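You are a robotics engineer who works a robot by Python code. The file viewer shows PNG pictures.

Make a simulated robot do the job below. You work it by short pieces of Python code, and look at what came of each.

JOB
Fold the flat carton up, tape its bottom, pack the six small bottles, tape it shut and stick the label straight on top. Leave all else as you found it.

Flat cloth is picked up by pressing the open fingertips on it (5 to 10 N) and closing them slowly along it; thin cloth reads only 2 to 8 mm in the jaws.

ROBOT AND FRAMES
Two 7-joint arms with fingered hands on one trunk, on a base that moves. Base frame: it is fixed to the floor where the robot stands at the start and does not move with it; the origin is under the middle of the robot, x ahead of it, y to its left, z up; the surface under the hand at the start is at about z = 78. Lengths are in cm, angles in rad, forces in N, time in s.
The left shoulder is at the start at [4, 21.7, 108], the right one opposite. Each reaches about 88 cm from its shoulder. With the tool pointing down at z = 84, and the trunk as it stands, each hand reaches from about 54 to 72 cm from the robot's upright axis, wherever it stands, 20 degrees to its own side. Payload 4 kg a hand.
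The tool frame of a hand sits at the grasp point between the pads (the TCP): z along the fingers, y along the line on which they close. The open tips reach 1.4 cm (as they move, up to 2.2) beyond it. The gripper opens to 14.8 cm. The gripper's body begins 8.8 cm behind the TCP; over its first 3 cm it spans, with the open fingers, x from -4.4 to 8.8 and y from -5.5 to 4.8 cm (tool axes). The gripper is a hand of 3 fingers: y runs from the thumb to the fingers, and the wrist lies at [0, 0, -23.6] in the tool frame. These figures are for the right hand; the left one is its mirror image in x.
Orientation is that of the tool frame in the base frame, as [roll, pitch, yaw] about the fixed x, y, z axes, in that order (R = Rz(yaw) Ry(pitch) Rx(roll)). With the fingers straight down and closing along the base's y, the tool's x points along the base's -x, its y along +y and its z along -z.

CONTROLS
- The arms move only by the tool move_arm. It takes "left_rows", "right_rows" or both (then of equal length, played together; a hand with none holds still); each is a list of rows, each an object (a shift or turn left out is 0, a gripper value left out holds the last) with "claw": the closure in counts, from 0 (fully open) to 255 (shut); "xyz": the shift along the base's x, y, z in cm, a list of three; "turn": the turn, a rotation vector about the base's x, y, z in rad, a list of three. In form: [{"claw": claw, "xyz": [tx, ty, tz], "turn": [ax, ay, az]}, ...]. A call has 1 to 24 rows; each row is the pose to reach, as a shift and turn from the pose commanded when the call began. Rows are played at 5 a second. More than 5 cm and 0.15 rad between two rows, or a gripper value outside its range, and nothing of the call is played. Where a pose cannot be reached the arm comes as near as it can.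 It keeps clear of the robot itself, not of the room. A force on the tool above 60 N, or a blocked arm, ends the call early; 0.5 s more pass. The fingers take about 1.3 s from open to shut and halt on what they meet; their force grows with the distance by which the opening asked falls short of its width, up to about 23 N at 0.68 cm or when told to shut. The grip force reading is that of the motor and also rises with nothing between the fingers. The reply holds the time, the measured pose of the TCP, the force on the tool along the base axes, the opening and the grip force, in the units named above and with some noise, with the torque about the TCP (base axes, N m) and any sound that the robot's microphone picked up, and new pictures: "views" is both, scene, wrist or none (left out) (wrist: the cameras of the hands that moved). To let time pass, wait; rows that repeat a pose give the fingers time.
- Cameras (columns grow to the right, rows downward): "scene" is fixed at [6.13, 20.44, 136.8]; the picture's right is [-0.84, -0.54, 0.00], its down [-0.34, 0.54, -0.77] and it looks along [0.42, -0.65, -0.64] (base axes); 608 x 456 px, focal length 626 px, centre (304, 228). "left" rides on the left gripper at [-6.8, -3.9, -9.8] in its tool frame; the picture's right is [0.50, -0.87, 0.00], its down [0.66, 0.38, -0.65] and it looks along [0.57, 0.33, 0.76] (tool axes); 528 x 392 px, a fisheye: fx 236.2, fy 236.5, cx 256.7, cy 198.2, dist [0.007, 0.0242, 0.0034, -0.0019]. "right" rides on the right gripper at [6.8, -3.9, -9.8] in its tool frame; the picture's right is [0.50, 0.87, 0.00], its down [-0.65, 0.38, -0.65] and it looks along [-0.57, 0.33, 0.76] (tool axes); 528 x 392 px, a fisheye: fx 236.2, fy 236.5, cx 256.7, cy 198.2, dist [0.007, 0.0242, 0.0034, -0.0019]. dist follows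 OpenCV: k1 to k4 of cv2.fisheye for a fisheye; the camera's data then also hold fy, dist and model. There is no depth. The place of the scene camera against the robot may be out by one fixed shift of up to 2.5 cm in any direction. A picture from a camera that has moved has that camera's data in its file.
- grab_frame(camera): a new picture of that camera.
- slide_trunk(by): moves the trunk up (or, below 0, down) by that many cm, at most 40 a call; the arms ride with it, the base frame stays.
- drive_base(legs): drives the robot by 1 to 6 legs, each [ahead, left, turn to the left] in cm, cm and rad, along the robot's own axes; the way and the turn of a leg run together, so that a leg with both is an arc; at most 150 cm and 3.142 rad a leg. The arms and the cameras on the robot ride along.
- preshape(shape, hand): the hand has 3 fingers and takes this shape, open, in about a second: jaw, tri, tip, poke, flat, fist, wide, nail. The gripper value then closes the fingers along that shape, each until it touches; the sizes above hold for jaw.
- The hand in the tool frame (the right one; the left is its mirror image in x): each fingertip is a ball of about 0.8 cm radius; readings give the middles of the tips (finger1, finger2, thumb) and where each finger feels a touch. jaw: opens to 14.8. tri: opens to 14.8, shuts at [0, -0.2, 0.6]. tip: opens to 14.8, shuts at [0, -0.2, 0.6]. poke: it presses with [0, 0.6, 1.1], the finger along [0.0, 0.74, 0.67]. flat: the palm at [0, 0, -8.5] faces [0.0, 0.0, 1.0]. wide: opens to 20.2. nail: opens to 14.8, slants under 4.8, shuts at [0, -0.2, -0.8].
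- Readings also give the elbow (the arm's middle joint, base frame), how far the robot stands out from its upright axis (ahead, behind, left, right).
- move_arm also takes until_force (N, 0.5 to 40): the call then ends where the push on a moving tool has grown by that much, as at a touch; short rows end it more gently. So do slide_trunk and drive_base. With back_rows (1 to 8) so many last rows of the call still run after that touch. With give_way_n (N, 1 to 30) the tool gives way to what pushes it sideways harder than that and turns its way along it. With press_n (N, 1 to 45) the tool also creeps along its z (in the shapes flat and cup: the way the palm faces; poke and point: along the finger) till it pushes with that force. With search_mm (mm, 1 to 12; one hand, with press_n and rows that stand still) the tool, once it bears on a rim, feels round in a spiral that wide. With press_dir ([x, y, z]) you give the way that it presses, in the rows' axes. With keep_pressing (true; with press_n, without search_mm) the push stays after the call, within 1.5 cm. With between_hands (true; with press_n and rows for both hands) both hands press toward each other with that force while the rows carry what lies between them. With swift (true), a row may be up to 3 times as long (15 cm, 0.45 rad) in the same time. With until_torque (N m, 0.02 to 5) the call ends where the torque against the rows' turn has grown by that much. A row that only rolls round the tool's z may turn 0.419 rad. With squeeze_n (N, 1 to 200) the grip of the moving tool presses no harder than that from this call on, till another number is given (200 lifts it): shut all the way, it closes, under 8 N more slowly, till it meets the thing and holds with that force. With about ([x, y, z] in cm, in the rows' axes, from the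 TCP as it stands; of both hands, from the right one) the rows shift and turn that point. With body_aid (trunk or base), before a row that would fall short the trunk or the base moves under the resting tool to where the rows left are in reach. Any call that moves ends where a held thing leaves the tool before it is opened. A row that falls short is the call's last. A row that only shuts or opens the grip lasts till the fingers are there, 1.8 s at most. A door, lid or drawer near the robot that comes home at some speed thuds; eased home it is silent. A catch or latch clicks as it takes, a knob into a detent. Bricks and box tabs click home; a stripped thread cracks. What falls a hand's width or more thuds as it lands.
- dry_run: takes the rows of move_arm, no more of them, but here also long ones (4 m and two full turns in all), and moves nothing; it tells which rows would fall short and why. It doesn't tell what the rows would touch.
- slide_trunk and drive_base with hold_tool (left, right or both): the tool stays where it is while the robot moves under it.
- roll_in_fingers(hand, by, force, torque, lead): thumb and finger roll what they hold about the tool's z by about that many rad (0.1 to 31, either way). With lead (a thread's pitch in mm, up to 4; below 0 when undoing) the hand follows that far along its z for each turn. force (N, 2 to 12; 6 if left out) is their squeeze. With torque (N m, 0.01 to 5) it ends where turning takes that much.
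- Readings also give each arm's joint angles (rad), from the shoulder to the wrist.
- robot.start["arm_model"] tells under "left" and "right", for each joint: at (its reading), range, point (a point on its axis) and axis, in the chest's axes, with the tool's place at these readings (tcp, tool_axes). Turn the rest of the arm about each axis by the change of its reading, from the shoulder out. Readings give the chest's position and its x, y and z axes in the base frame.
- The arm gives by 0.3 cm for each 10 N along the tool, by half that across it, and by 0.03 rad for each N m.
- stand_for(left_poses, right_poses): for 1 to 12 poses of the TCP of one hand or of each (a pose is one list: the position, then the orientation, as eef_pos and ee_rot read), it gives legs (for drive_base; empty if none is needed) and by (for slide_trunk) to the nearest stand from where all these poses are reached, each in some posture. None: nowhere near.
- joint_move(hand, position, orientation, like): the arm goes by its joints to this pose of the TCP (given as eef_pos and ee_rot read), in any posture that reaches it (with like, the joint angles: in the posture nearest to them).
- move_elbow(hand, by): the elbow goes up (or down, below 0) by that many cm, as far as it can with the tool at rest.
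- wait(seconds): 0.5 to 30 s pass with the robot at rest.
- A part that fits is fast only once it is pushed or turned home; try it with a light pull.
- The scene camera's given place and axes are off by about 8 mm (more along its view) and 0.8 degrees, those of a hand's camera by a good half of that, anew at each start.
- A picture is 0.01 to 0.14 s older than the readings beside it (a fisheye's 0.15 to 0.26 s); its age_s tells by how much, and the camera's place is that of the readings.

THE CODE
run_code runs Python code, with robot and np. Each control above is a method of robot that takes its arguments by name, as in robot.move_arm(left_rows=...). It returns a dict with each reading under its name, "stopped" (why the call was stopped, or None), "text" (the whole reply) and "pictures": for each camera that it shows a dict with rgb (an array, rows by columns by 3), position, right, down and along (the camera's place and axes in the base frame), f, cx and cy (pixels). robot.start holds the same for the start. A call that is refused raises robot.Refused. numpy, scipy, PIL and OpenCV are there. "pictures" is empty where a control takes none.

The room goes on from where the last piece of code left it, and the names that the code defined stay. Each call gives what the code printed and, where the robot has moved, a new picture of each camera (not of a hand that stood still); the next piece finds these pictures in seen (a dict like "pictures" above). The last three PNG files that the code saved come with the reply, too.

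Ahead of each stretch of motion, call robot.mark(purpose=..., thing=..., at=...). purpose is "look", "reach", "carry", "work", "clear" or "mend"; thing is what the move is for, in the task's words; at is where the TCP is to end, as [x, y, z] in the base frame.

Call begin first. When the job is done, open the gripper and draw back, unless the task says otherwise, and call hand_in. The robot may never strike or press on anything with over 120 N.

Request:
begin()

```text
The code runs in /workdir/runs/start0.
clock: 0.0
left_eef_pos: [44.5, -8.9, 91.49]
left_ee_rot: [-3.14, -0.003, -3.139]
left_ft_force: [-0.4, -0.8, -0.4]
left_ft_torque: [-0.03, 0.0, -0.03]
left_finger_gap: 14.81
left_gripper_force: 0.1
left_shape: jaw
left_fingertips: [[-7.14, 4.09, 0.58], [7.01, 4.11, 0.56], [0.01, -8.23, 0.56]]
left_joint angles: [1.84, 0.002, -1.686, 1.538, -1.847, 1.768, -0.611]
left_elbow: [39.33, 18.5, 117.54]
right_eef_pos: [33.72, -41.25, 95.62]
right_ee_rot: [3.139, -0.003, -3.141]
right_ft_force: [0.3, -0.3, 0.4]
right_ft_torque: [-0.01, 0.0, -0.01]
right_finger_gap: 14.77
right_gripper_force: 0.0
right_shape: jaw
right_fingertips: [[7.13, 4.1, 0.64], [-7.09, 4.15, 0.61], [0.02, -8.18, 0.57]]
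right_joint angles: [-0.101, 2.14, 0.058, 2.143, -1.527, 1.456, 1.688]
right_elbow: [9.12, -52.61, 127.32]
trunk travel left (down, up): [-25.0, 25.6]
robot x, y, heading: [0.04, 0.06, 0.001]
stands out: [53.8, 27.6, 27.6, 60.7]
chest position: [0.39, -0.2, 108.01]
chest axes: [[1.0, 0.0, -0.0037], [0.0, 1.0, 0.0022], [0.0037, -0.0022, 1.0]]
at 0 s; pictures: scene, right, left
```

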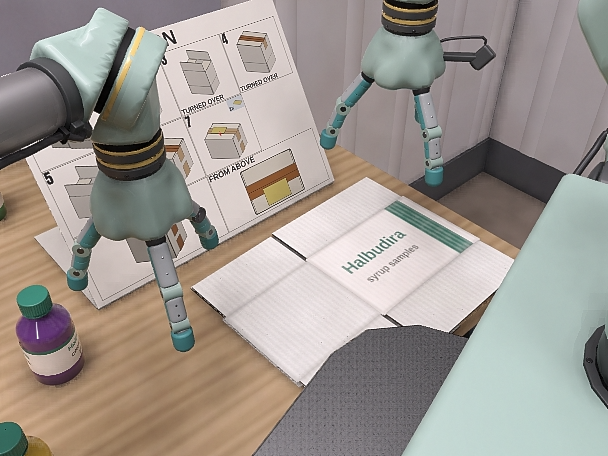

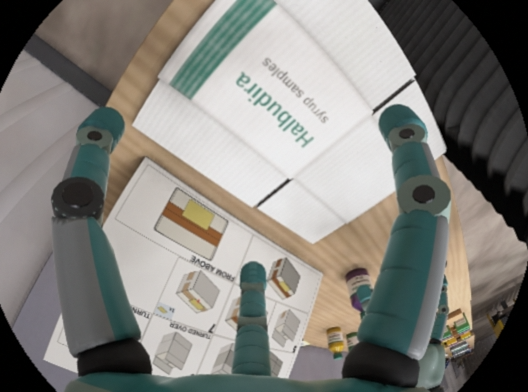

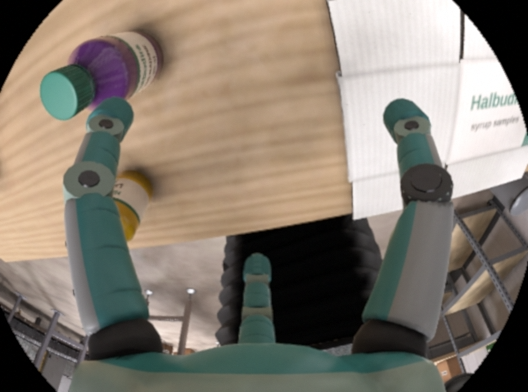

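```python
from PIL import Image
import cv2, json
s=robot.start
print(s.keys())
for k,v in s['pictures'].items():
    print(k,{a:b for a,b in v.items() if a!='rgb'})
print(s['arm_model'])
def up(img,name,sc=2,box=None):
    im=Image.fromarray(img)
    if box: im=im.crop(box)
    im=im.resize((int(im.width*sc),int(im.height*sc)),Image.LANCZOS); im.save(name)
up(s['pictures']['scene']['rgb'],'a.png',4,(20,0,350,320))
up(s['pictures']['right']['rgb'],'b.png',3)
up(s['pictures']['left']['rgb'],'c.png',2.5)
```

```text
dict_keys(['stopped', 'text', 'clock', 'left_eef_pos', 'left_ee_rot', 'left_ft_force', 'left_ft_torque', 'left_finger_gap', 'left_gripper_force', 'left_shape', 'left_fingertips', 'left_joint angles', 'left_elbow', 'right_eef_pos', 'right_ee_rot', 'right_ft_force', 'right_ft_torque', 'right_finger_gap', 'right_gripper_force', 'right_shape', 'right_fingertips', 'right_joint angles', 'right_elbow', 'trunk travel left (down, up)', 'robot x, y, heading', 'stands out', 'chest position', 'chest axes', 'pictures', 'arm_model'])
scene {'position': array([  6.13,  20.44, 136.8 ]), 'right': array([-0.8408, -0.5413,  0.    ]), 'down': array([-0.3449,  0.5357, -0.7707]), 'along': array([ 0.4172, -0.648 , -0.6372]), 'f': 626.4, 'cx': 304.0, 'cy': 228.0, 'age_s': 0.097}
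right {'position': array([ 26.88, -45.1 , 105.33]), 'right': array([-0.5008,  0.8655,  0.0019]), 'down': array([0.6555, 0.3779, 0.6539]), 'along': array([ 0.5652,  0.3288, -0.7566]), 'f': 236.2, 'cx': 256.7, 'cy': 198.2, 'fy': 236.5, 'dist': array([ 0.007 ,  0.0242,  0.0034, -0.0019]), 'model': 'fisheye', 'age_s': 0.19}
left {'position': array([ 51.19, -13.02, 101.23]), 'right': array([-0.4987, -0.8667,  0.0014]), 'down': array([-0.655 ,  0.3779,  0.6544]), 'along': array([-0.5677,  0.3254, -0.7562]), 'f': 236.2, 'cx': 256.7, 'cy': 198.2, 'fy': 236.5, 'dist': array([ 0.007 ,  0.0242,  0.0034, -0.0019]), 'model': 'fisheye', 'age_s': 0.181}
{'left': {'at': [1.84028, 0.00157, -1.68599, 1.53798, -1.84691, 1.76837, -0.61121], 'range': [[-1.15192, 2.96706], [-0.40143, 2.56563], [-2.56563, 2.56563], [0.03491, 2.51327], [-2.86234, 2.86234], [-2.86234, 2.86234], [-3.00197, 3.00197]], 'point': [[3.6, 14.88, 0.06], [3.6, 21.89, 0.05], [14.15, 21.92, 3.0], [38.86, 18.98, 9.58], [42.32, 10.26, 9.52], [43.53, -8.49, 7.64], [43.57, -8.51, 2.14]], 'axis': [[0.0, -1.0, 0.0022], [-0.2697, 0.0021, 0.9629], [-0.9629, -0.0022, -0.2697], [0.2678, 0.1128, -0.9569], [-0.0641, 0.993, 0.0991], [0.7056, 0.499, 0.5031], [-0.0066, 0.0035, 1.0]], 'slides': [False, False, False, False, False, False, False], 'tcp': [43.69, -8.58, -15.93], 'tool_axes': [[-1.0, -0.0004, -0.0066], [-0.0004, 1.0, -0.0035], [0.0066, -0.0035, -1.0]]}, 'right': {'at': [-0.10105, 2.13942, 0.05707, 2.14257, -1.52751, 1.45578, 1.68843], 'range': [[-1.15192, 2.96706], [-0.40143, 2.56563], [-2.56563, 2.56563], [0.03491, 2.51327], [-2.86234, 2.86234], [-2.86234, 2.86234], [-3.00197, 3.00197]], 'point': [[3.6, -14.4, 0.13], [3.6, -21.42, 0.14], [4.17, -30.64, 6.04], [8.51, -52.06, 19.64], [17.48, -49.86, 17.96], [32.8, -40.77, 11.68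], [32.84, -40.79, 6.18]], 'axis': [[0.0, -1.0, 0.0022], [-0.9953, 0.0002, 0.0972], [0.0524, -0.8414, 0.5378], [0.025, 0.5395, 0.8416], [0.8112, 0.481, -0.3325], [-0.0987, 0.8586, -0.503], [0.0062, -0.0026, -1.0]], 'slides': [False, False, False, False, False, False, False], 'tcp': [32.95, -40.84, -11.89], 'tool_axes': [[-1.0, -0.0003, -0.0062], [-0.0003, 1.0, -0.0026], [0.0062, -0.0026, -1.0]]}}
at 0 s; pictures: a.png, b.png, c.png
```

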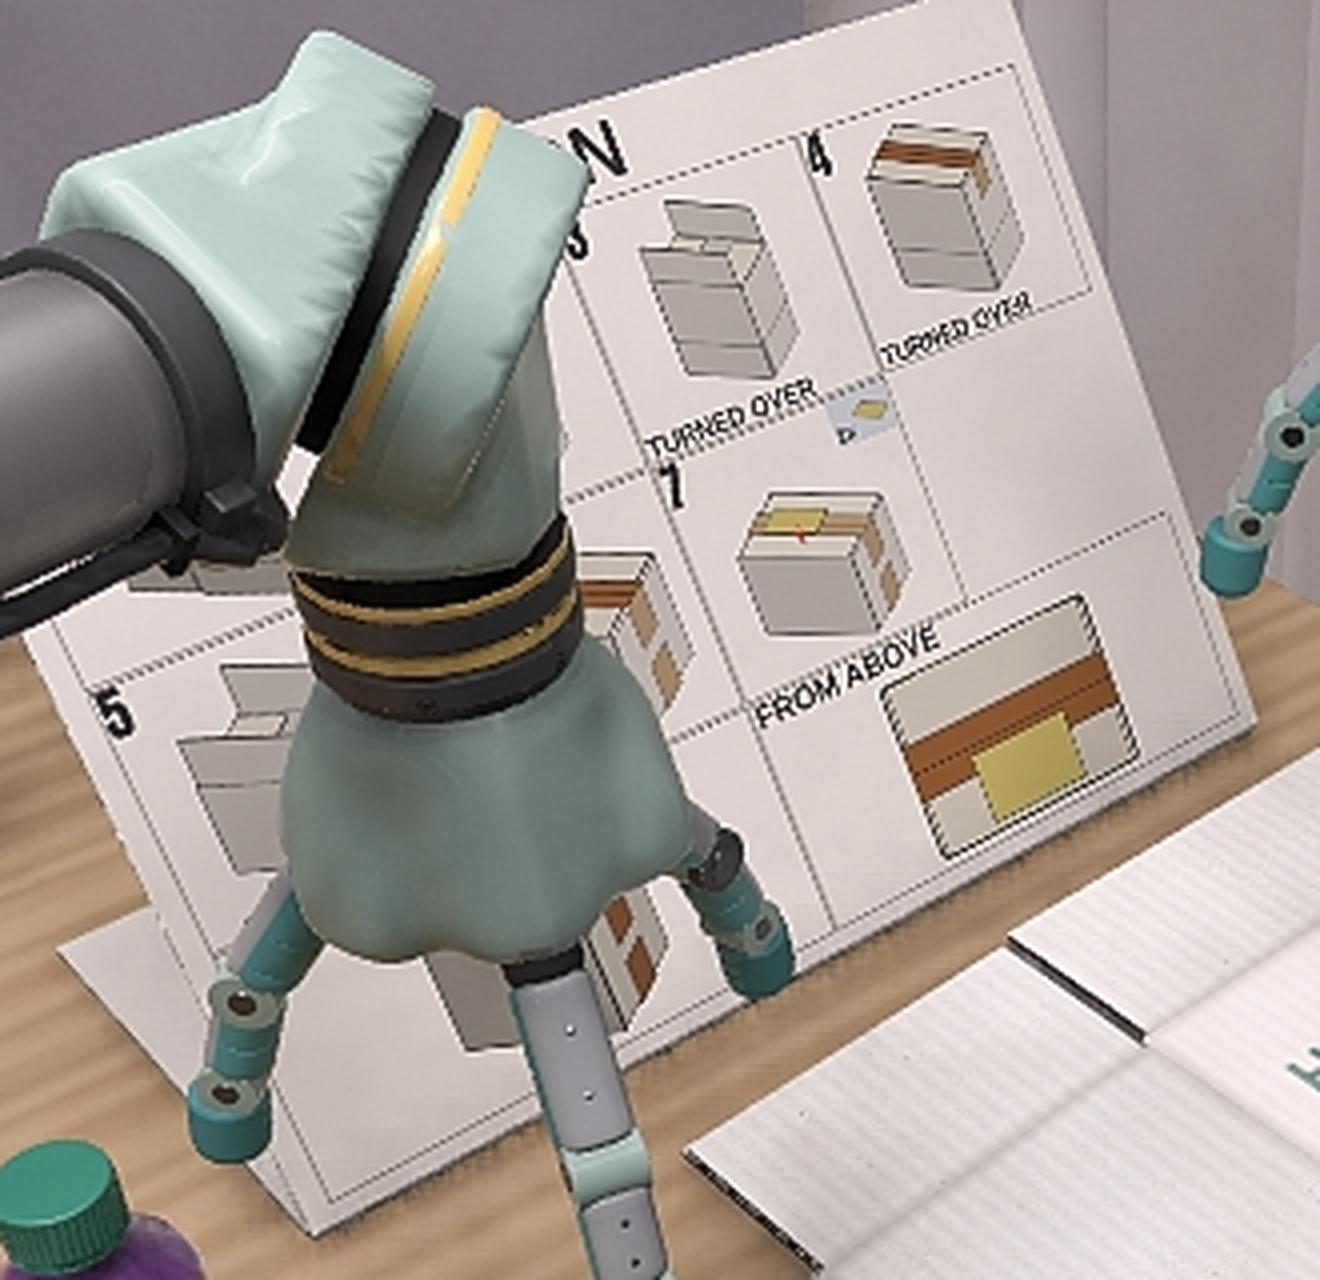

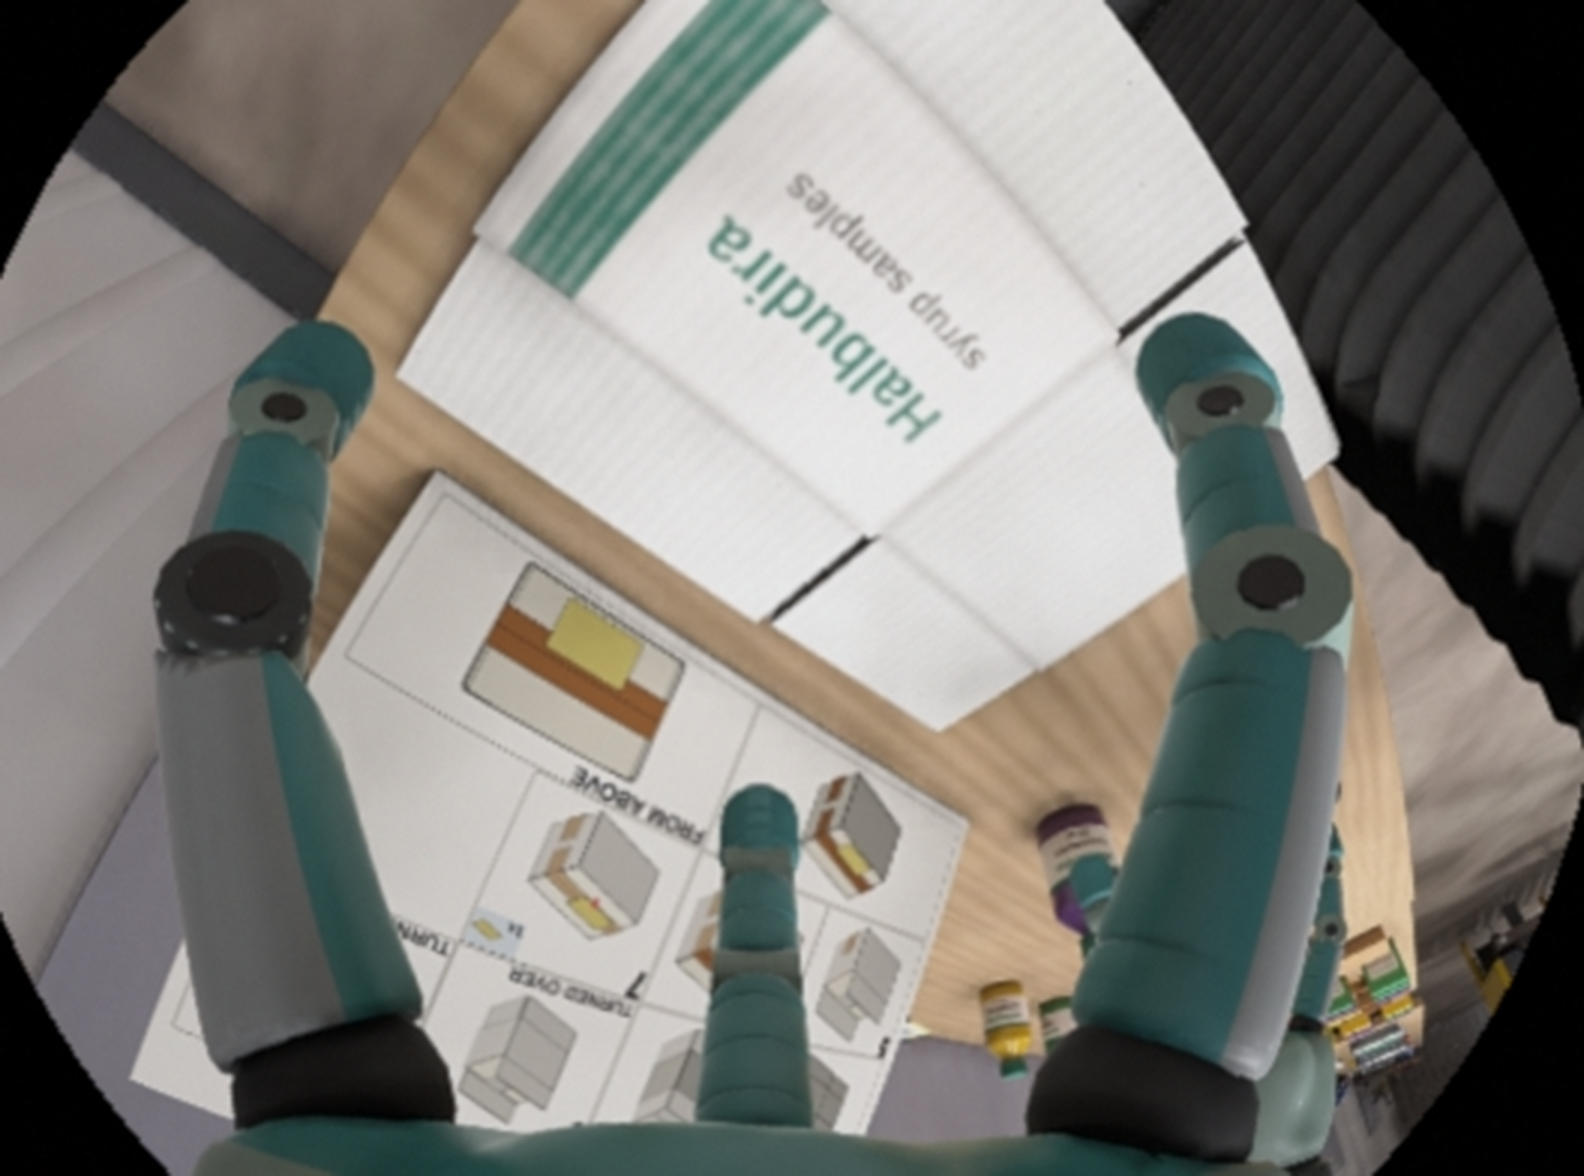

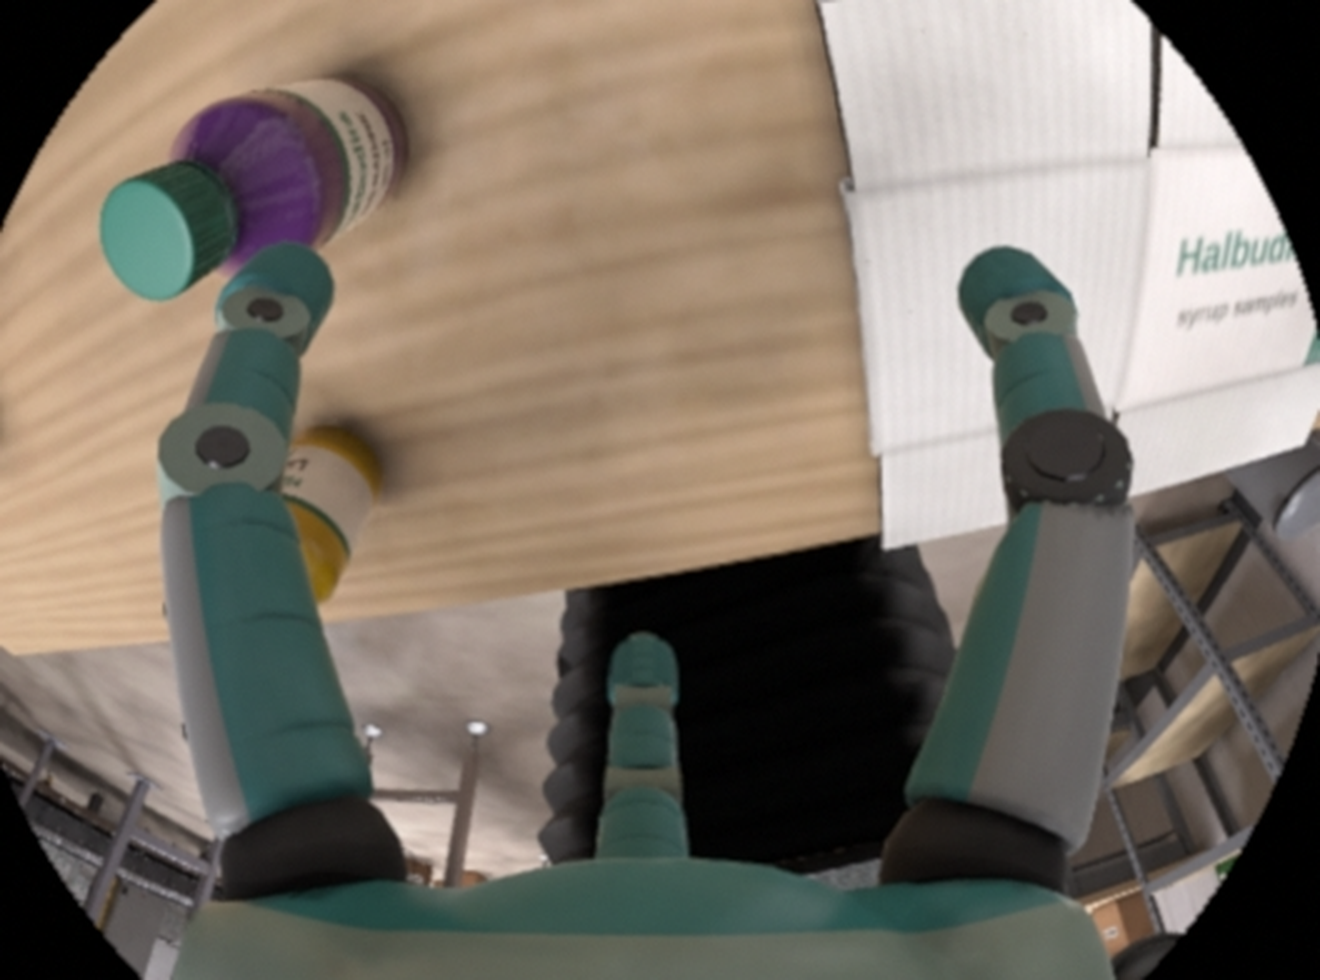

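```python
from scipy.spatial.transform import Rotation as Rot
from PIL import ImageDraw
np.set_printoptions(precision=2,suppress=True,linewidth=150)
def proj(c,P):
    P=np.asarray(P,float); d=P-np.asarray(c['position'])
    x=d@np.asarray(c['right']); y=d@np.asarray(c['down']); z=d@np.asarray(c['along'])
    if c.get('model')=='fisheye':
        r=np.hypot(x,y); th=np.arctan2(r,z); k=c['dist']
        td=th*(1+k[0]*th**2+k[1]*th**4+k[2]*th**6+k[3]*th**8)
        sc=td/np.maximum(r,1e-9)
        u=c['f']*x*sc+c['cx']; v=c['fy']*y*sc+c['cy']
        bad=th>1.5
    else:
        u=c['f']*x/z+c['cx']; v=c['f']*y/z+c['cy']; bad=z<=0
    u=np.where(bad,-1e4,u); v=np.where(bad,-1e4,v)
    return np.stack([u,v],-1)
def ray(c,u,v):
    if c.get('model')=='fisheye':
        a=(u-c['cx'])/c['f']; b=(v-c['cy'])/c['fy']; td=np.hypot(a,b); k=c['dist']; th=td
        for i in range(20):
            f=th*(1+k[0]*th**2+k[1]*th**4+k[2]*th**6+k[3]*th**8)-td
            df=1+3*k[0]*th**2+5*k[1]*th**4+7*k[2]*th**6+9*k[3]*th**8
            th-=f/df
        s_=np.sin(th)/max(td,1e-9); d=np.array([a*s_,b*s_,np.cos(th)])
    else:
        d=np.array([(u-c['cx'])/c['f'],(v-c['cy'])/c['f'],1.])
    w=d[0]*np.asarray(c['right'])+d[1]*np.asarray(c['down'])+d[2]*np.asarray(c['along'])
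    return w/np.linalg.norm(w)
def onz(c,u,v,z):
    r=ray(c,u,v); p=np.asarray(c['position']); return p+r*(z-p[2])/r[2]
def onplane(c,u,v,p0,n):
    r=ray(c,u,v); p=np.asarray(c['position']); n=np.asarray(n,float); return p+r*((np.asarray(p0)-p)@n)/(r@n)
def tri(obs):
    A=np.zeros((3,3)); b=np.zeros(3)
    for c,u,v in obs:
        r=ray(c,u,v); M=np.eye(3)-np.outer(r,r); A+=M; b+=M@np.asarray(c['position'])
    P=np.linalg.solve(A,b)
    return P,[float(np.round(np.linalg.norm(proj(c,P)-[u,v]),1)) for c,u,v in obs]
def ortho(c,z,xr,yr,ppc=10,name=None,grid=5):
    xs=np.arange(xr[1],xr[0],-1/ppc); ys=np.arange(yr[1],yr[0],-1/ppc)
    X,Y=np.meshgrid(xs,ys,indexing='ij'); P=np.stack([X,Y,np.full_like(X,z)],-1)
    uv=proj(c,P).astype(np.float32)
    im=cv2.remap(c['rgb'],uv[...,0],uv[...,1],cv2.INTER_CUBIC)
    I=Image.fromarray(im); d=ImageDraw.Draw(I,'RGBA')
    if grid:
        for x in range(int(np.ceil(xr[0]/grid)*grid),int(xr[1])+1,grid):
            r=(xr[1]-x)*ppc; d.line([(0,r),(I.width,r)],fill=(0,0,255,70)); d.text((2,r),str(x),fill=(255,0,0,255))
        for y in range(int(np.ceil(yr[0]/grid)*grid),int(yr[1])+1,grid):
            q=(yr[1]-y)*ppc; d.line([(q,0),(q,I.height)],fill=(0,0,255,70)); d.text((q+2,2),str(y),fill=(255,0,0,255))
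    if name: I.save(name)
    return I
def persp(c,dirn,upv,fov=70,W=1000,H=800,name=None):
    dirn=np.asarray(dirn,float); dirn/=np.linalg.norm(dirn); r=np.cross(dirn,upv); r/=np.linalg.norm(r); dn=np.cross(dirn,r)
    f=W/2/np.tan(np.radians(fov/2)); U,V=np.meshgrid(np.arange(W)-W/2,np.arange(H)-H/2)
    P=np.asarray(c['position'])+dirn*f+U[...,None]*r+V[...,None]*dn
    uv=proj(c,P).astype(np.float32); im=cv2.remap(c['rgb'],uv[...,0],uv[...,1],cv2.INTER_CUBIC)
    if name: Image.fromarray(im).save(name)
    return dict(rgb=im,position=np.asarray(c['position']),right=r,down=dn,along=dirn,f=f,cx=W/2,cy=H/2)
P0=s['pictures']
ortho(P0['scene'],78.5,(15,85),(-65,25),12,'a.png')
ortho(P0['right'],78.5,(15,85),(-65,25),12,'b.png')
ortho(P0['left'],78.5,(15,85),(-65,25),12,'c.png')
```

```text
at 0 s; pictures: a.png, b.png, c.png
```

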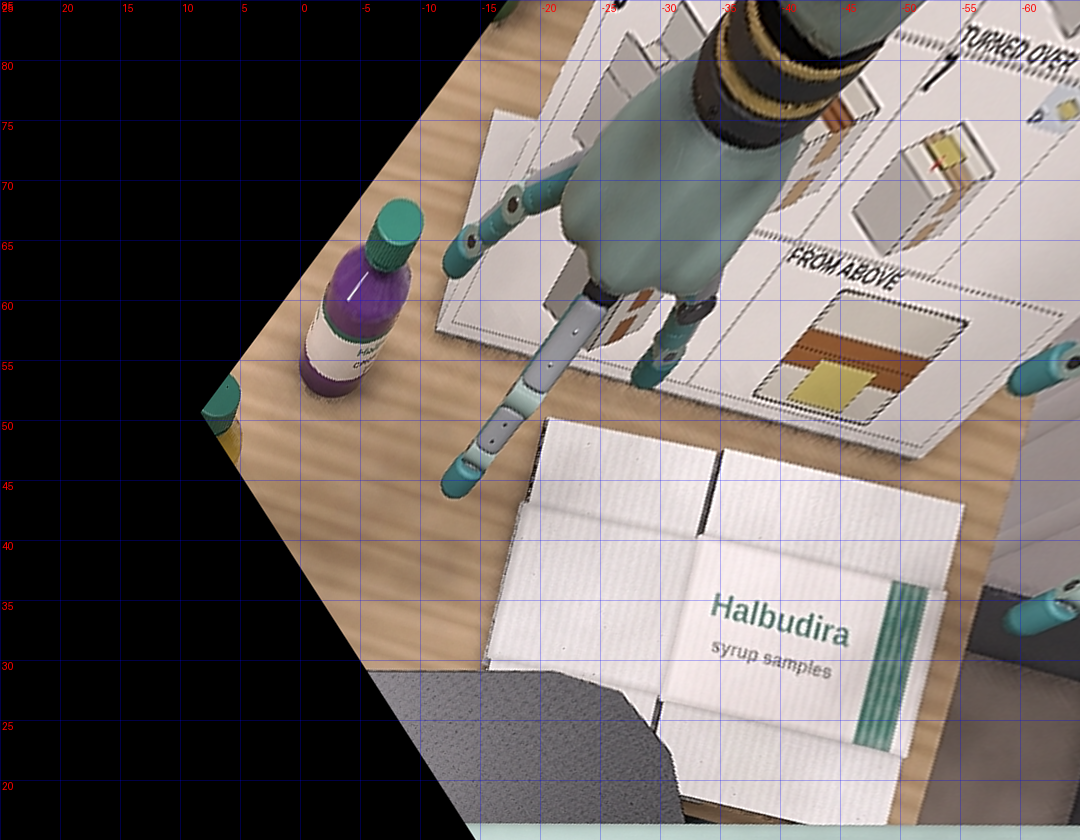

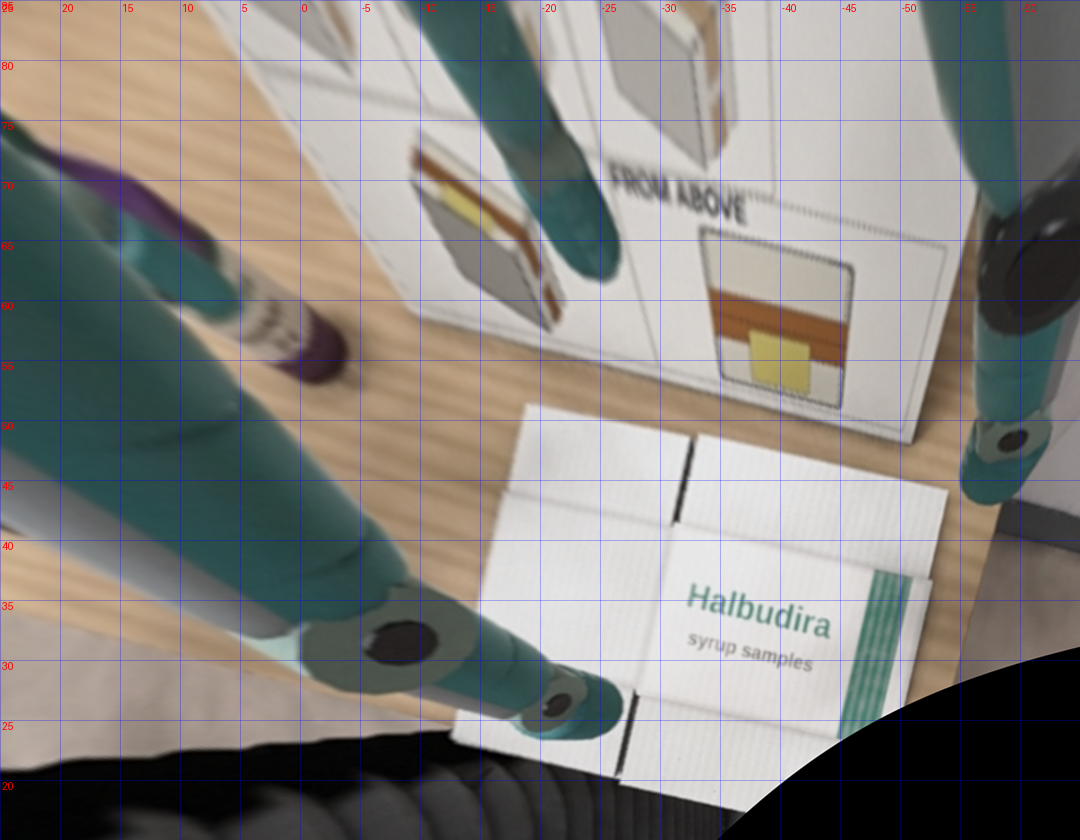

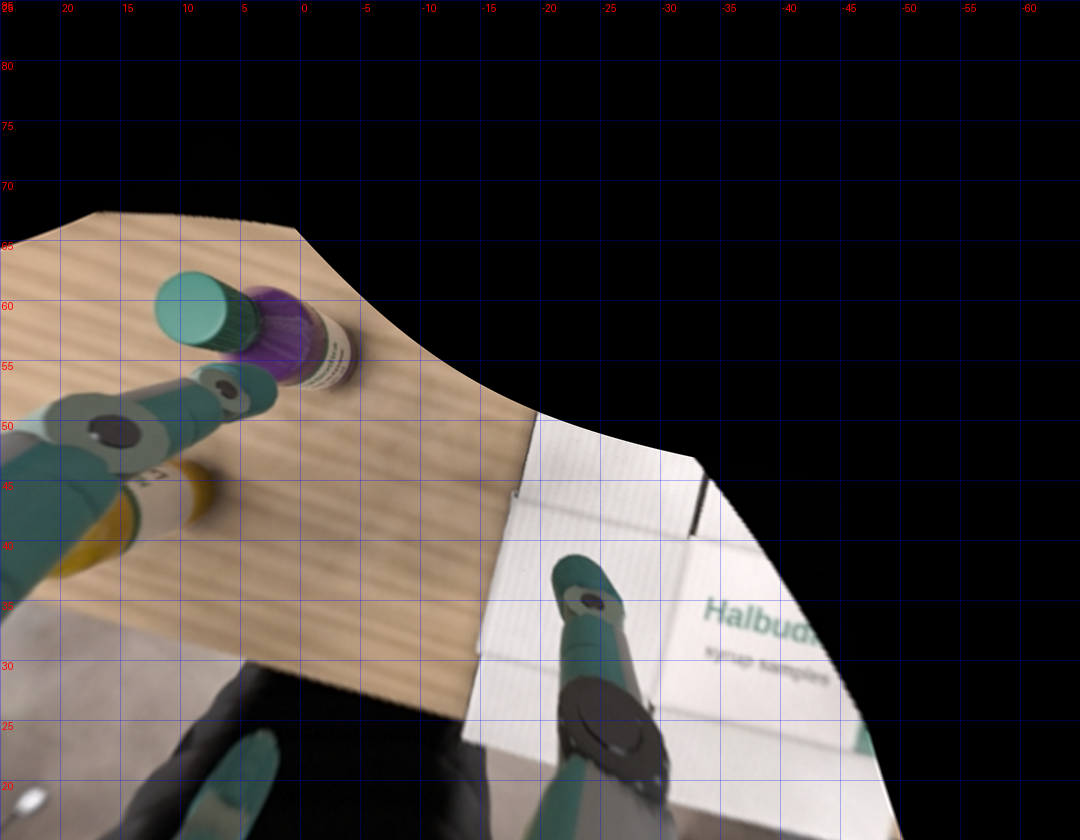

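```python
c=P0['right']
persp(c,ray(c,440,335),[0,0,1],50,1200,800,'a.png')
persp(c,ray(c,190,300),[0,0,1],90,1200,900,'b.png')
c=P0['left']
persp(c,ray(c,100,250),[0,0,1],110,1200,900,'c.png')
print(onz(P0['right'],455,322,78), onz(P0['right'],333,330,78), onz(P0['right'],352,335,78))
```

```text
[ 74.87 131.66  78.  ] [92.16 27.91 78.  ] [96.38 44.9  78.  ]
at 0 s; pictures: a.png, b.png, c.png
```

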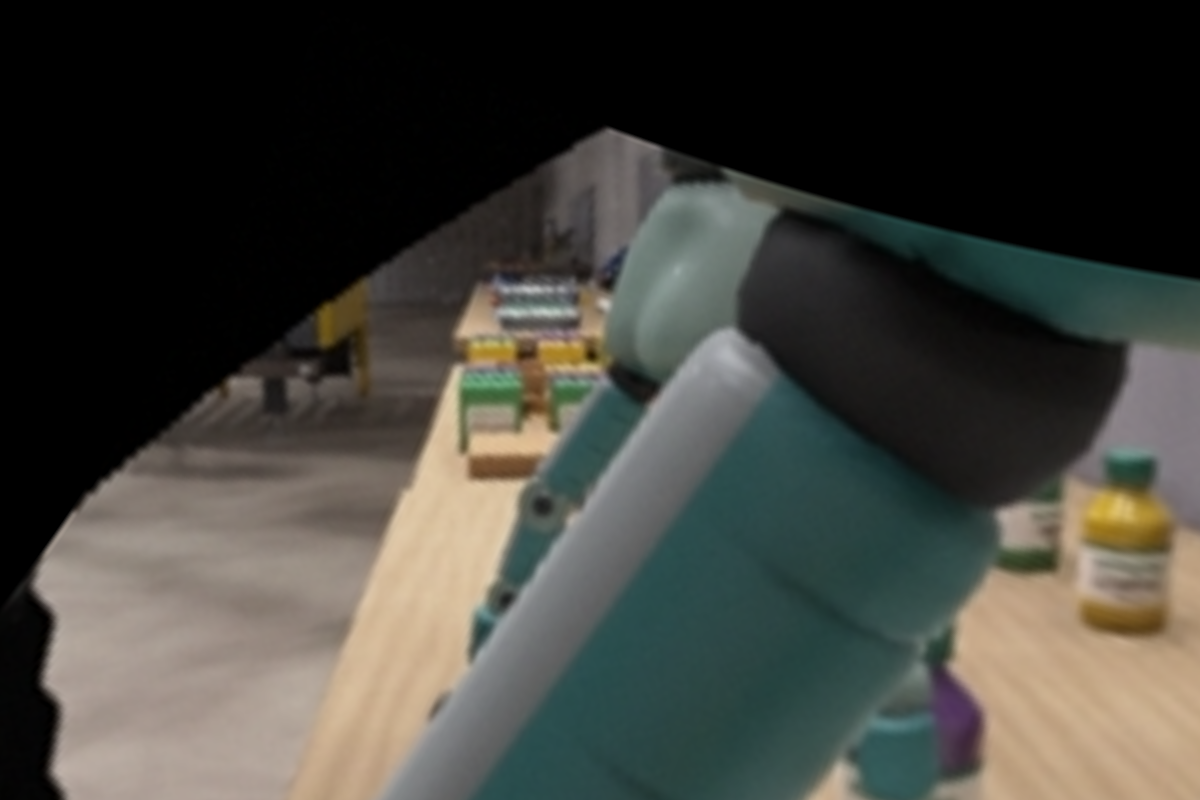

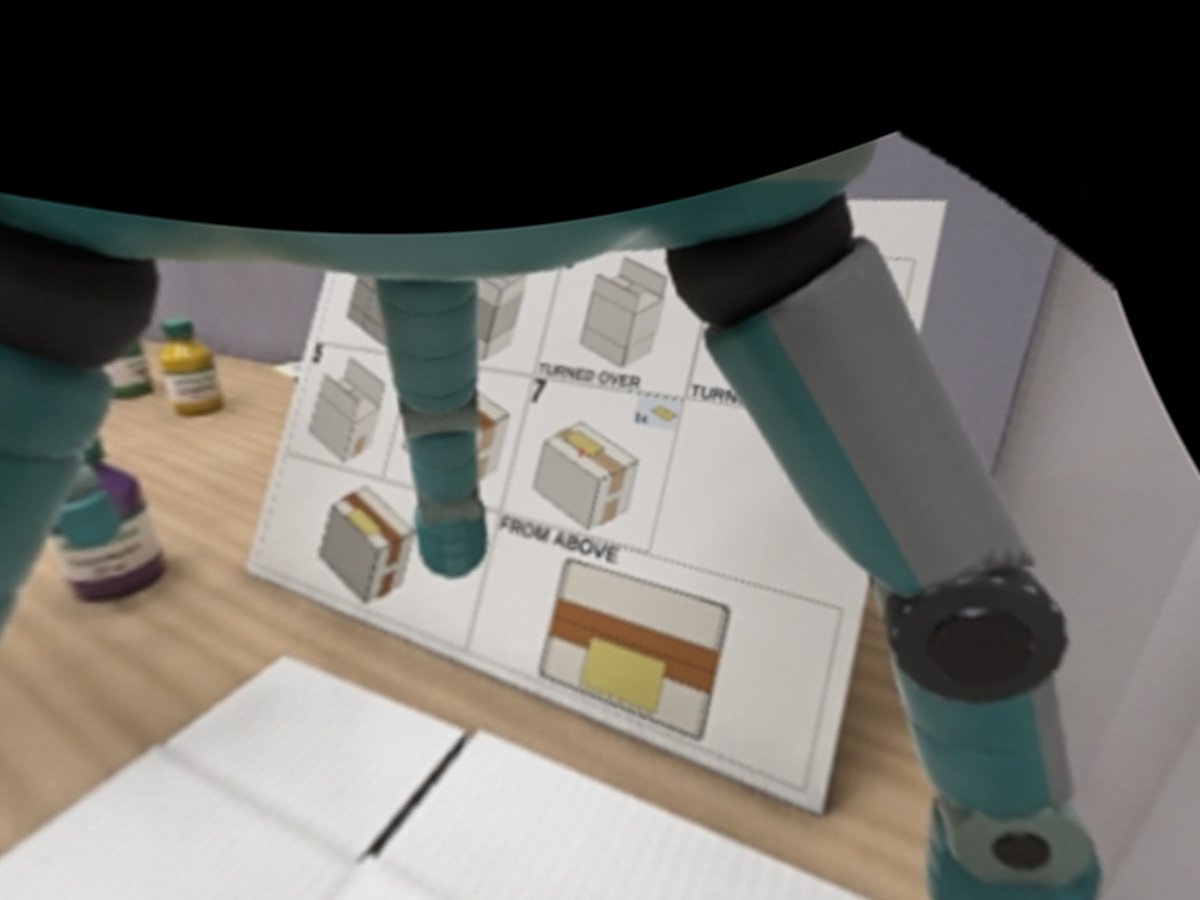

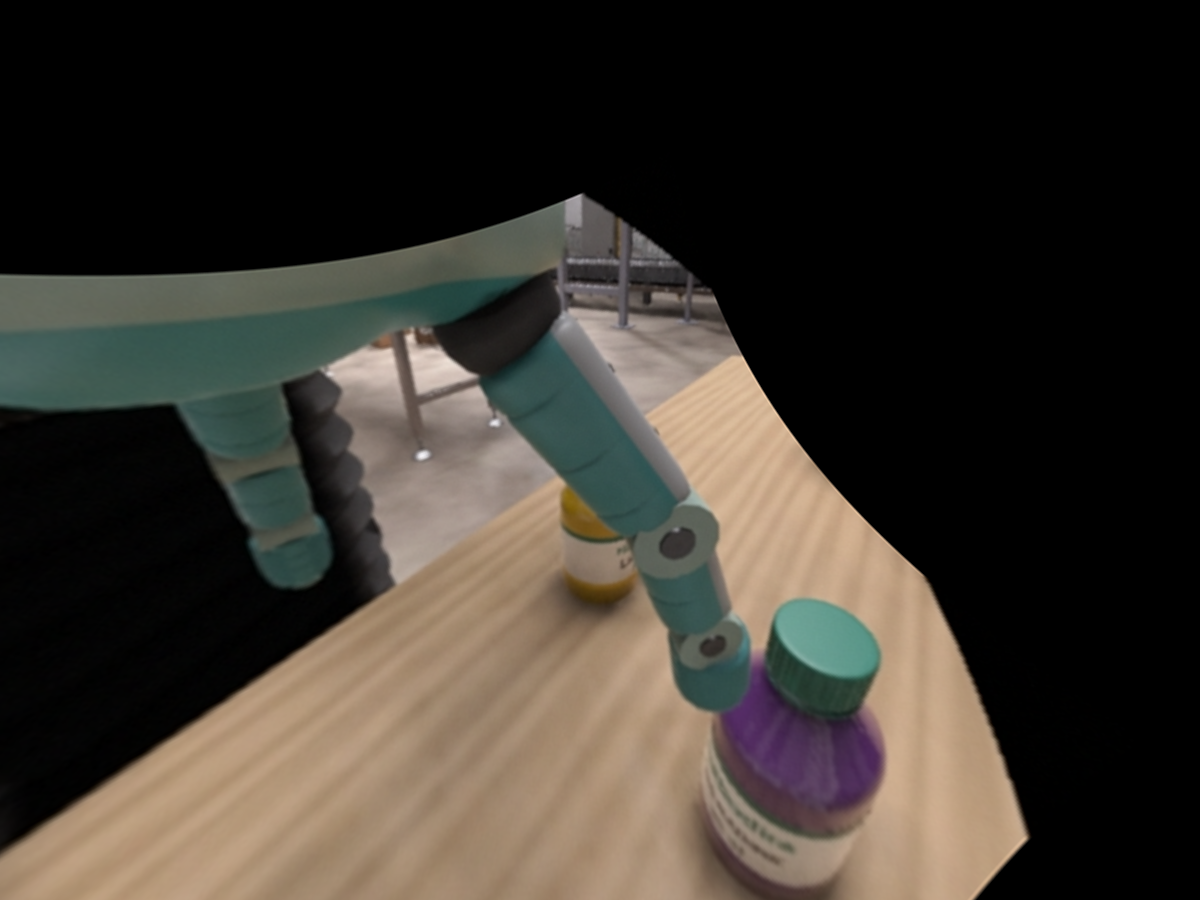

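```python
from scipy.spatial.transform import Slerp
ST=dict(s)   # last readings
CMD={}
def Rm(rpy): return Rot.from_euler('xyz',rpy).as_matrix()
def rpy(R): return Rot.from_matrix(R).as_euler('xyz').tolist()
def rv(v): return Rot.from_rotvec(np.asarray(v,float)).as_matrix()
def Rz(d): return rv([0,0,np.radians(d)])
def Ry(d): return rv([0,np.radians(d),0])
def Rx(d): return rv([np.radians(d),0,0])
def meas(h): return np.array(ST[h+'_eef_pos'],float),Rm(ST[h+'_ee_rot'])
def sync(h=None):
    for k in ([h] if h else ['left','right']): CMD[k]=meas(k)
sync()
CLAW={'left':0,'right':0}
DOWN=np.diag([-1.,1,-1])
def frame(z,y):
    z=np.asarray(z,float); z=z/np.linalg.norm(z); y=np.asarray(y,float); y=y-z*(y@z); y/=np.linalg.norm(y)
    return np.stack([np.cross(y,z),y,z],1)
def ang(Ra,Rb): return np.linalg.norm(Rot.from_matrix(Rb@Ra.T).as_rotvec())
def interp(a,b,t):
    w=Rot.from_matrix(b[1]@a[1].T).as_rotvec()
    return (a[0]+(np.asarray(b[0])-a[0])*t, rv(w*t)@a[1])
def path(h,wps,step=4.0,astep=0.13,start=None,claw0=None):
    """wps: list of (p,R[,claw[,n]]) -> list of (p,R,claw)"""
    cur=start or CMD[h]; cl=CLAW[h] if claw0 is None else claw0; out=[]
    for w in wps:
        p=cur[0] if w[0] is None else np.asarray(w[0],float); R=cur[1] if w[1] is None else w[1]
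        c2=w[2] if len(w)>2 and w[2] is not None else cl
        n=max(1,int(np.ceil(np.linalg.norm(p-cur[0])/step-1e-6)),int(np.ceil(ang(cur[1],R)/astep-1e-6)))
        if len(w)>3 and w[3]: n=max(n,w[3])
        for i in range(1,n+1):
            q=interp(cur,(p,R),i/n); out.append((q[0],q[1],cl+(c2-cl)*i/n))
        cur=(p,R); cl=c2
    return out
def torows(h,poses,base=None):
    b=base or CMD[h]
    return [dict(xyz=(q[0]-b[0]).tolist(),turn=Rot.from_matrix(q[1]@b[1].T).as_rotvec().tolist(),claw=int(round(q[2]))) for q in poses]
def upd(r):
    ST.update({k:v for k,v in r.items() if k!='pictures'})
def status(hs=('left','right')):
    for h in hs:
        p,R=meas(h)
        print(h,'p',p,'z',R[:,2],'y',R[:,1],'F',ST[h+'_ft_force'],'T',ST[h+'_ft_torque'],'gap',ST[h+'_finger_gap'],'gf',ST[h+'_gripper_force'],'q',ST[h+'_joint angles'],'err %.2f %.3f'%(np.linalg.norm(p-CMD[h][0]),ang(R,CMD[h][1])))
def extra(r):
    for l in r['text'].split('\n'):
        k=l.split(':')[0]
        if not any(k.endswith(e) for e in ['eef_pos','ee_rot','ft_force','ft_torque','finger_gap','gripper_force','_shape','fingertips','joint angles','elbow','chest axes','chest position','stands out','heading','(down, up)','clock']): print('   >',l)
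LAST={}
def play(left=None,right=None,views='none',quiet=False,**kw):
    n=max(len(left or []),len(right or []))
    P={}
    for h,x in (('left',left),('right',right)):
        if x: P[h]=list(x)+[x[-1]]*(n-len(x))
    nch=int(np.ceil(n/24)); sz=int(np.ceil(n/nch)); r=None
    for i in range(0,n,sz):
        a={h+'_rows':torows(h,P[h][i:i+sz]) for h in P}
        last=i+sz>=n
        r=robot.move_arm(**a,views=views if last else 'none',**kw); upd(r); LAST['r']=r
        for h in P:
            q=P[h][min(i+sz,n)-1]; CMD[h]=(q[0],q[1]); CLAW[h]=q[2]
        if not quiet: extra(r)
        if r['stopped']:
            print('STOPPED',r['stopped'])
            for h in P: sync(h)
            break
    if not quiet: status(list(P))
    return r
def dry(left=None,right=None):
    a={}
    n=max(len(left or []),len(right or []))
    for h,x in (('left',left),('right',right)):
        if x:
            x=list(x)+[x[-1]]*(n-len(x))
            idx=np.unique(np.linspace(0,n-1,min(n,24)).round().astype(int)); a[h+'_rows']=torows(h,[x[i] for i in idx])
    r=robot.dry_run(**a); print(r['text']); return r
Rl=Ry(-75)@DOWN
print(Rl)
pl=path('left',[([48,-2,103],Ry(-15)@DOWN),([62,18,118],Rl)])
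print(len(pl)); r=dry(left=pl); print(r.keys())
```

```text
[[-0.26  0.    0.97]
 [ 0.    1.    0.  ]
 [-0.97  0.   -0.26]]
13
every row is in reach
left fingertips at the last pose, as now bent (base frame): [[64.2, 22.1, 124.9], [60.5, 22.1, 111.2], [62.3, 9.8, 118.0]]
dict_keys(['stopped', 'text', 'every row is in reach', 'left fingertips at the last pose, as now bent (base frame)', 'pictures'])
at 0 s; pictures: scene
```

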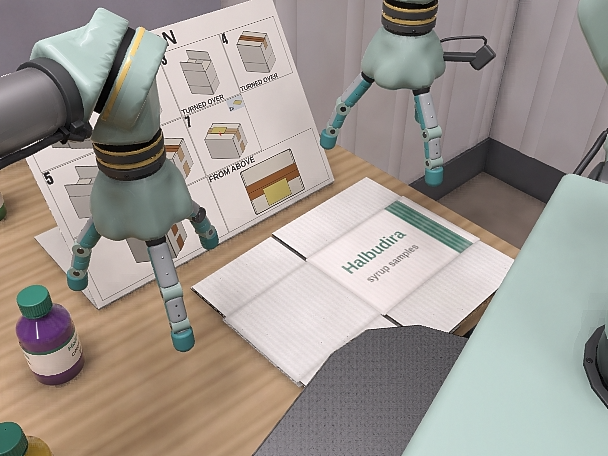

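```python
robot.mark(purpose='look',thing='tape, label and bottles',at=[60,16,120])
Rl=Ry(-70)@DOWN
pl=path('left',[([47,-4,102],Ry(-12)@DOWN),([60,16,120],Rl)])
r=play(left=pl,views='both')
P1=r['pictures']
up(P1['left']['rgb'],'a.png',2.5)
up(P1['scene']['rgb'],'b.png',4,(20,0,350,320))
```

```text
> left joints allow a turn about the tool's z of: [3.142, -3.84]
left p [ 59.64  16.   120.13] z [ 0.94 -0.   -0.34] y [0. 1. 0.] F [-0.9, 0.4, -0.2] T [-0.01, -0.01, 0.0] gap 14.81 gf 0.1 q [2.313, 0.672, -1.827, 2.046, -2.634, 1.529, -0.506] err 0.38 0.006
at 4 s; pictures: scene, left, a.png, b.png
```

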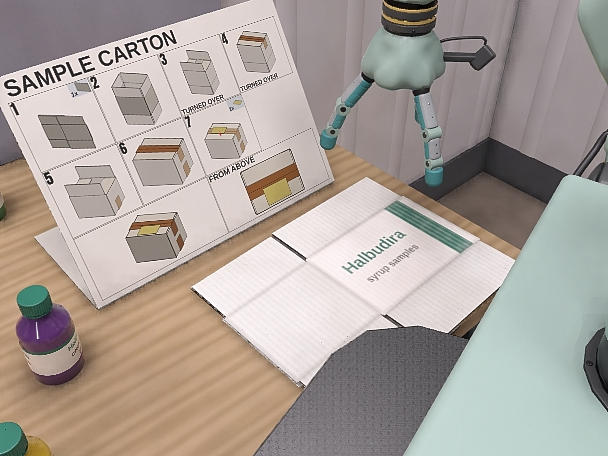

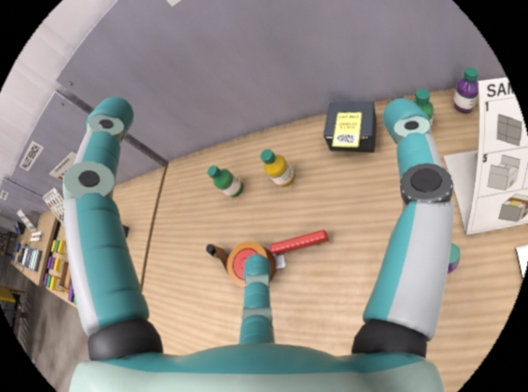

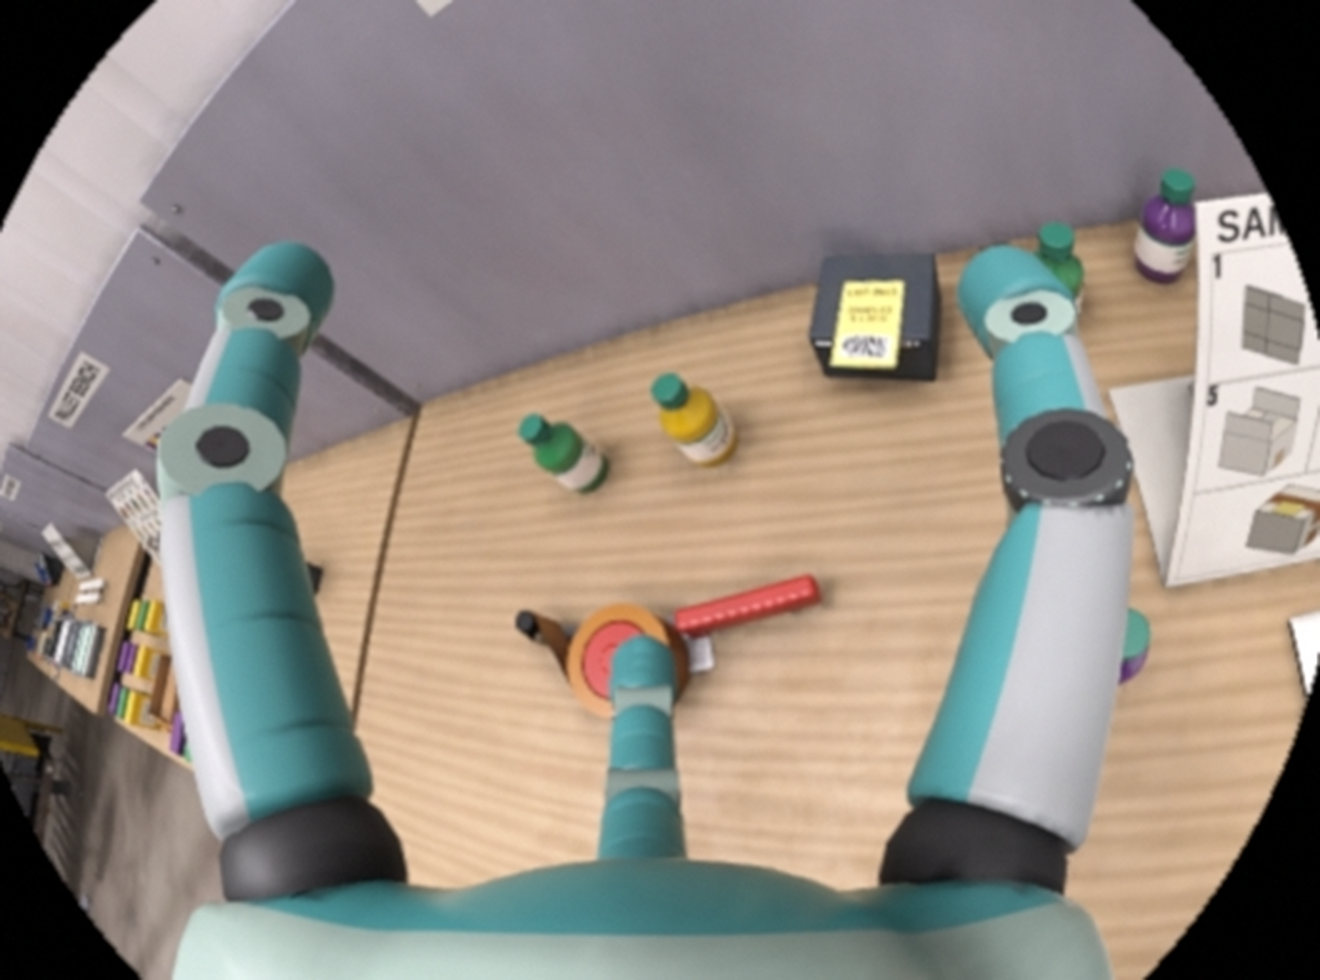

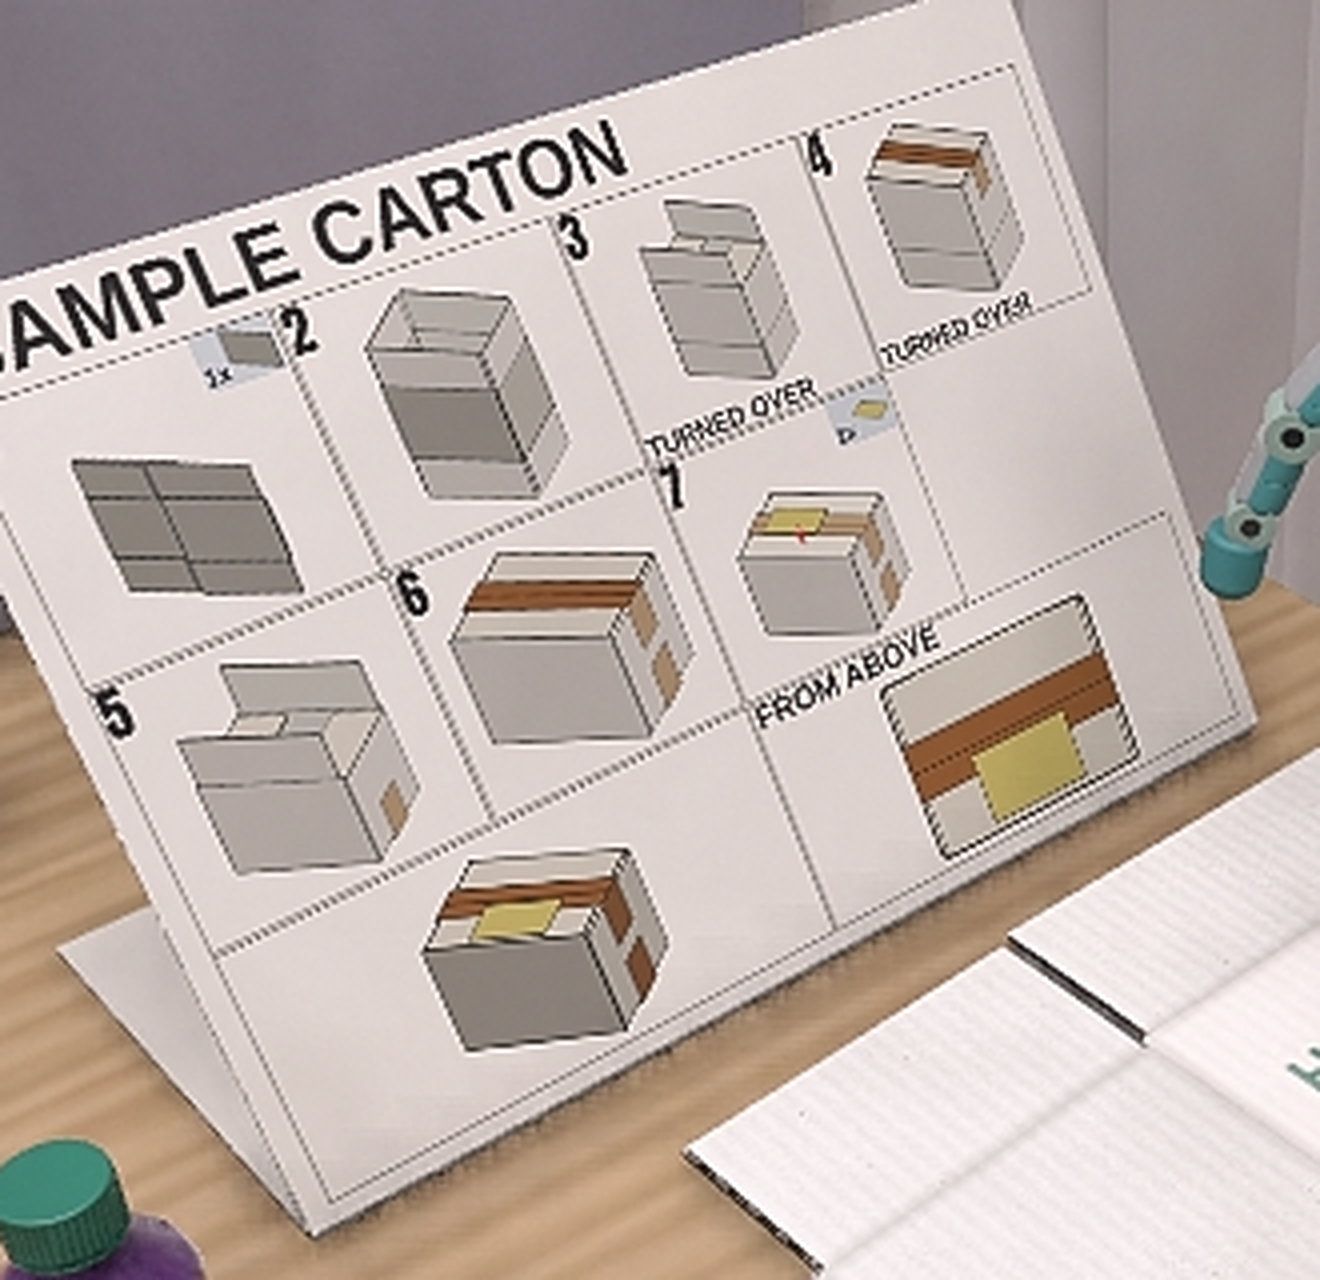

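```python
c=P1['left']
# average several frames for less grain
def grab(cam,n=1):
    cs=[robot.grab_frame(camera=cam)['pictures'][cam] for i in range(n)]
    c=dict(cs[-1]); c['rgb']=np.mean([x['rgb'].astype(float) for x in cs],0).round().astype(np.uint8); return c
c=grab('left',4); P1['left']=c
ortho(c,78,(25,115),(-35,85),10,'a.png')
persp(c,ray(c,268,258),[1,0,0],45,1200,800,'b.png')
persp(c,ray(c,350,128),[0,0,1],25,1000,800,'c.png')
print(c['position'])
```

```text
[ 52.87  11.94 129.76]
at 4 s; pictures: a.png, b.png, c.png
```

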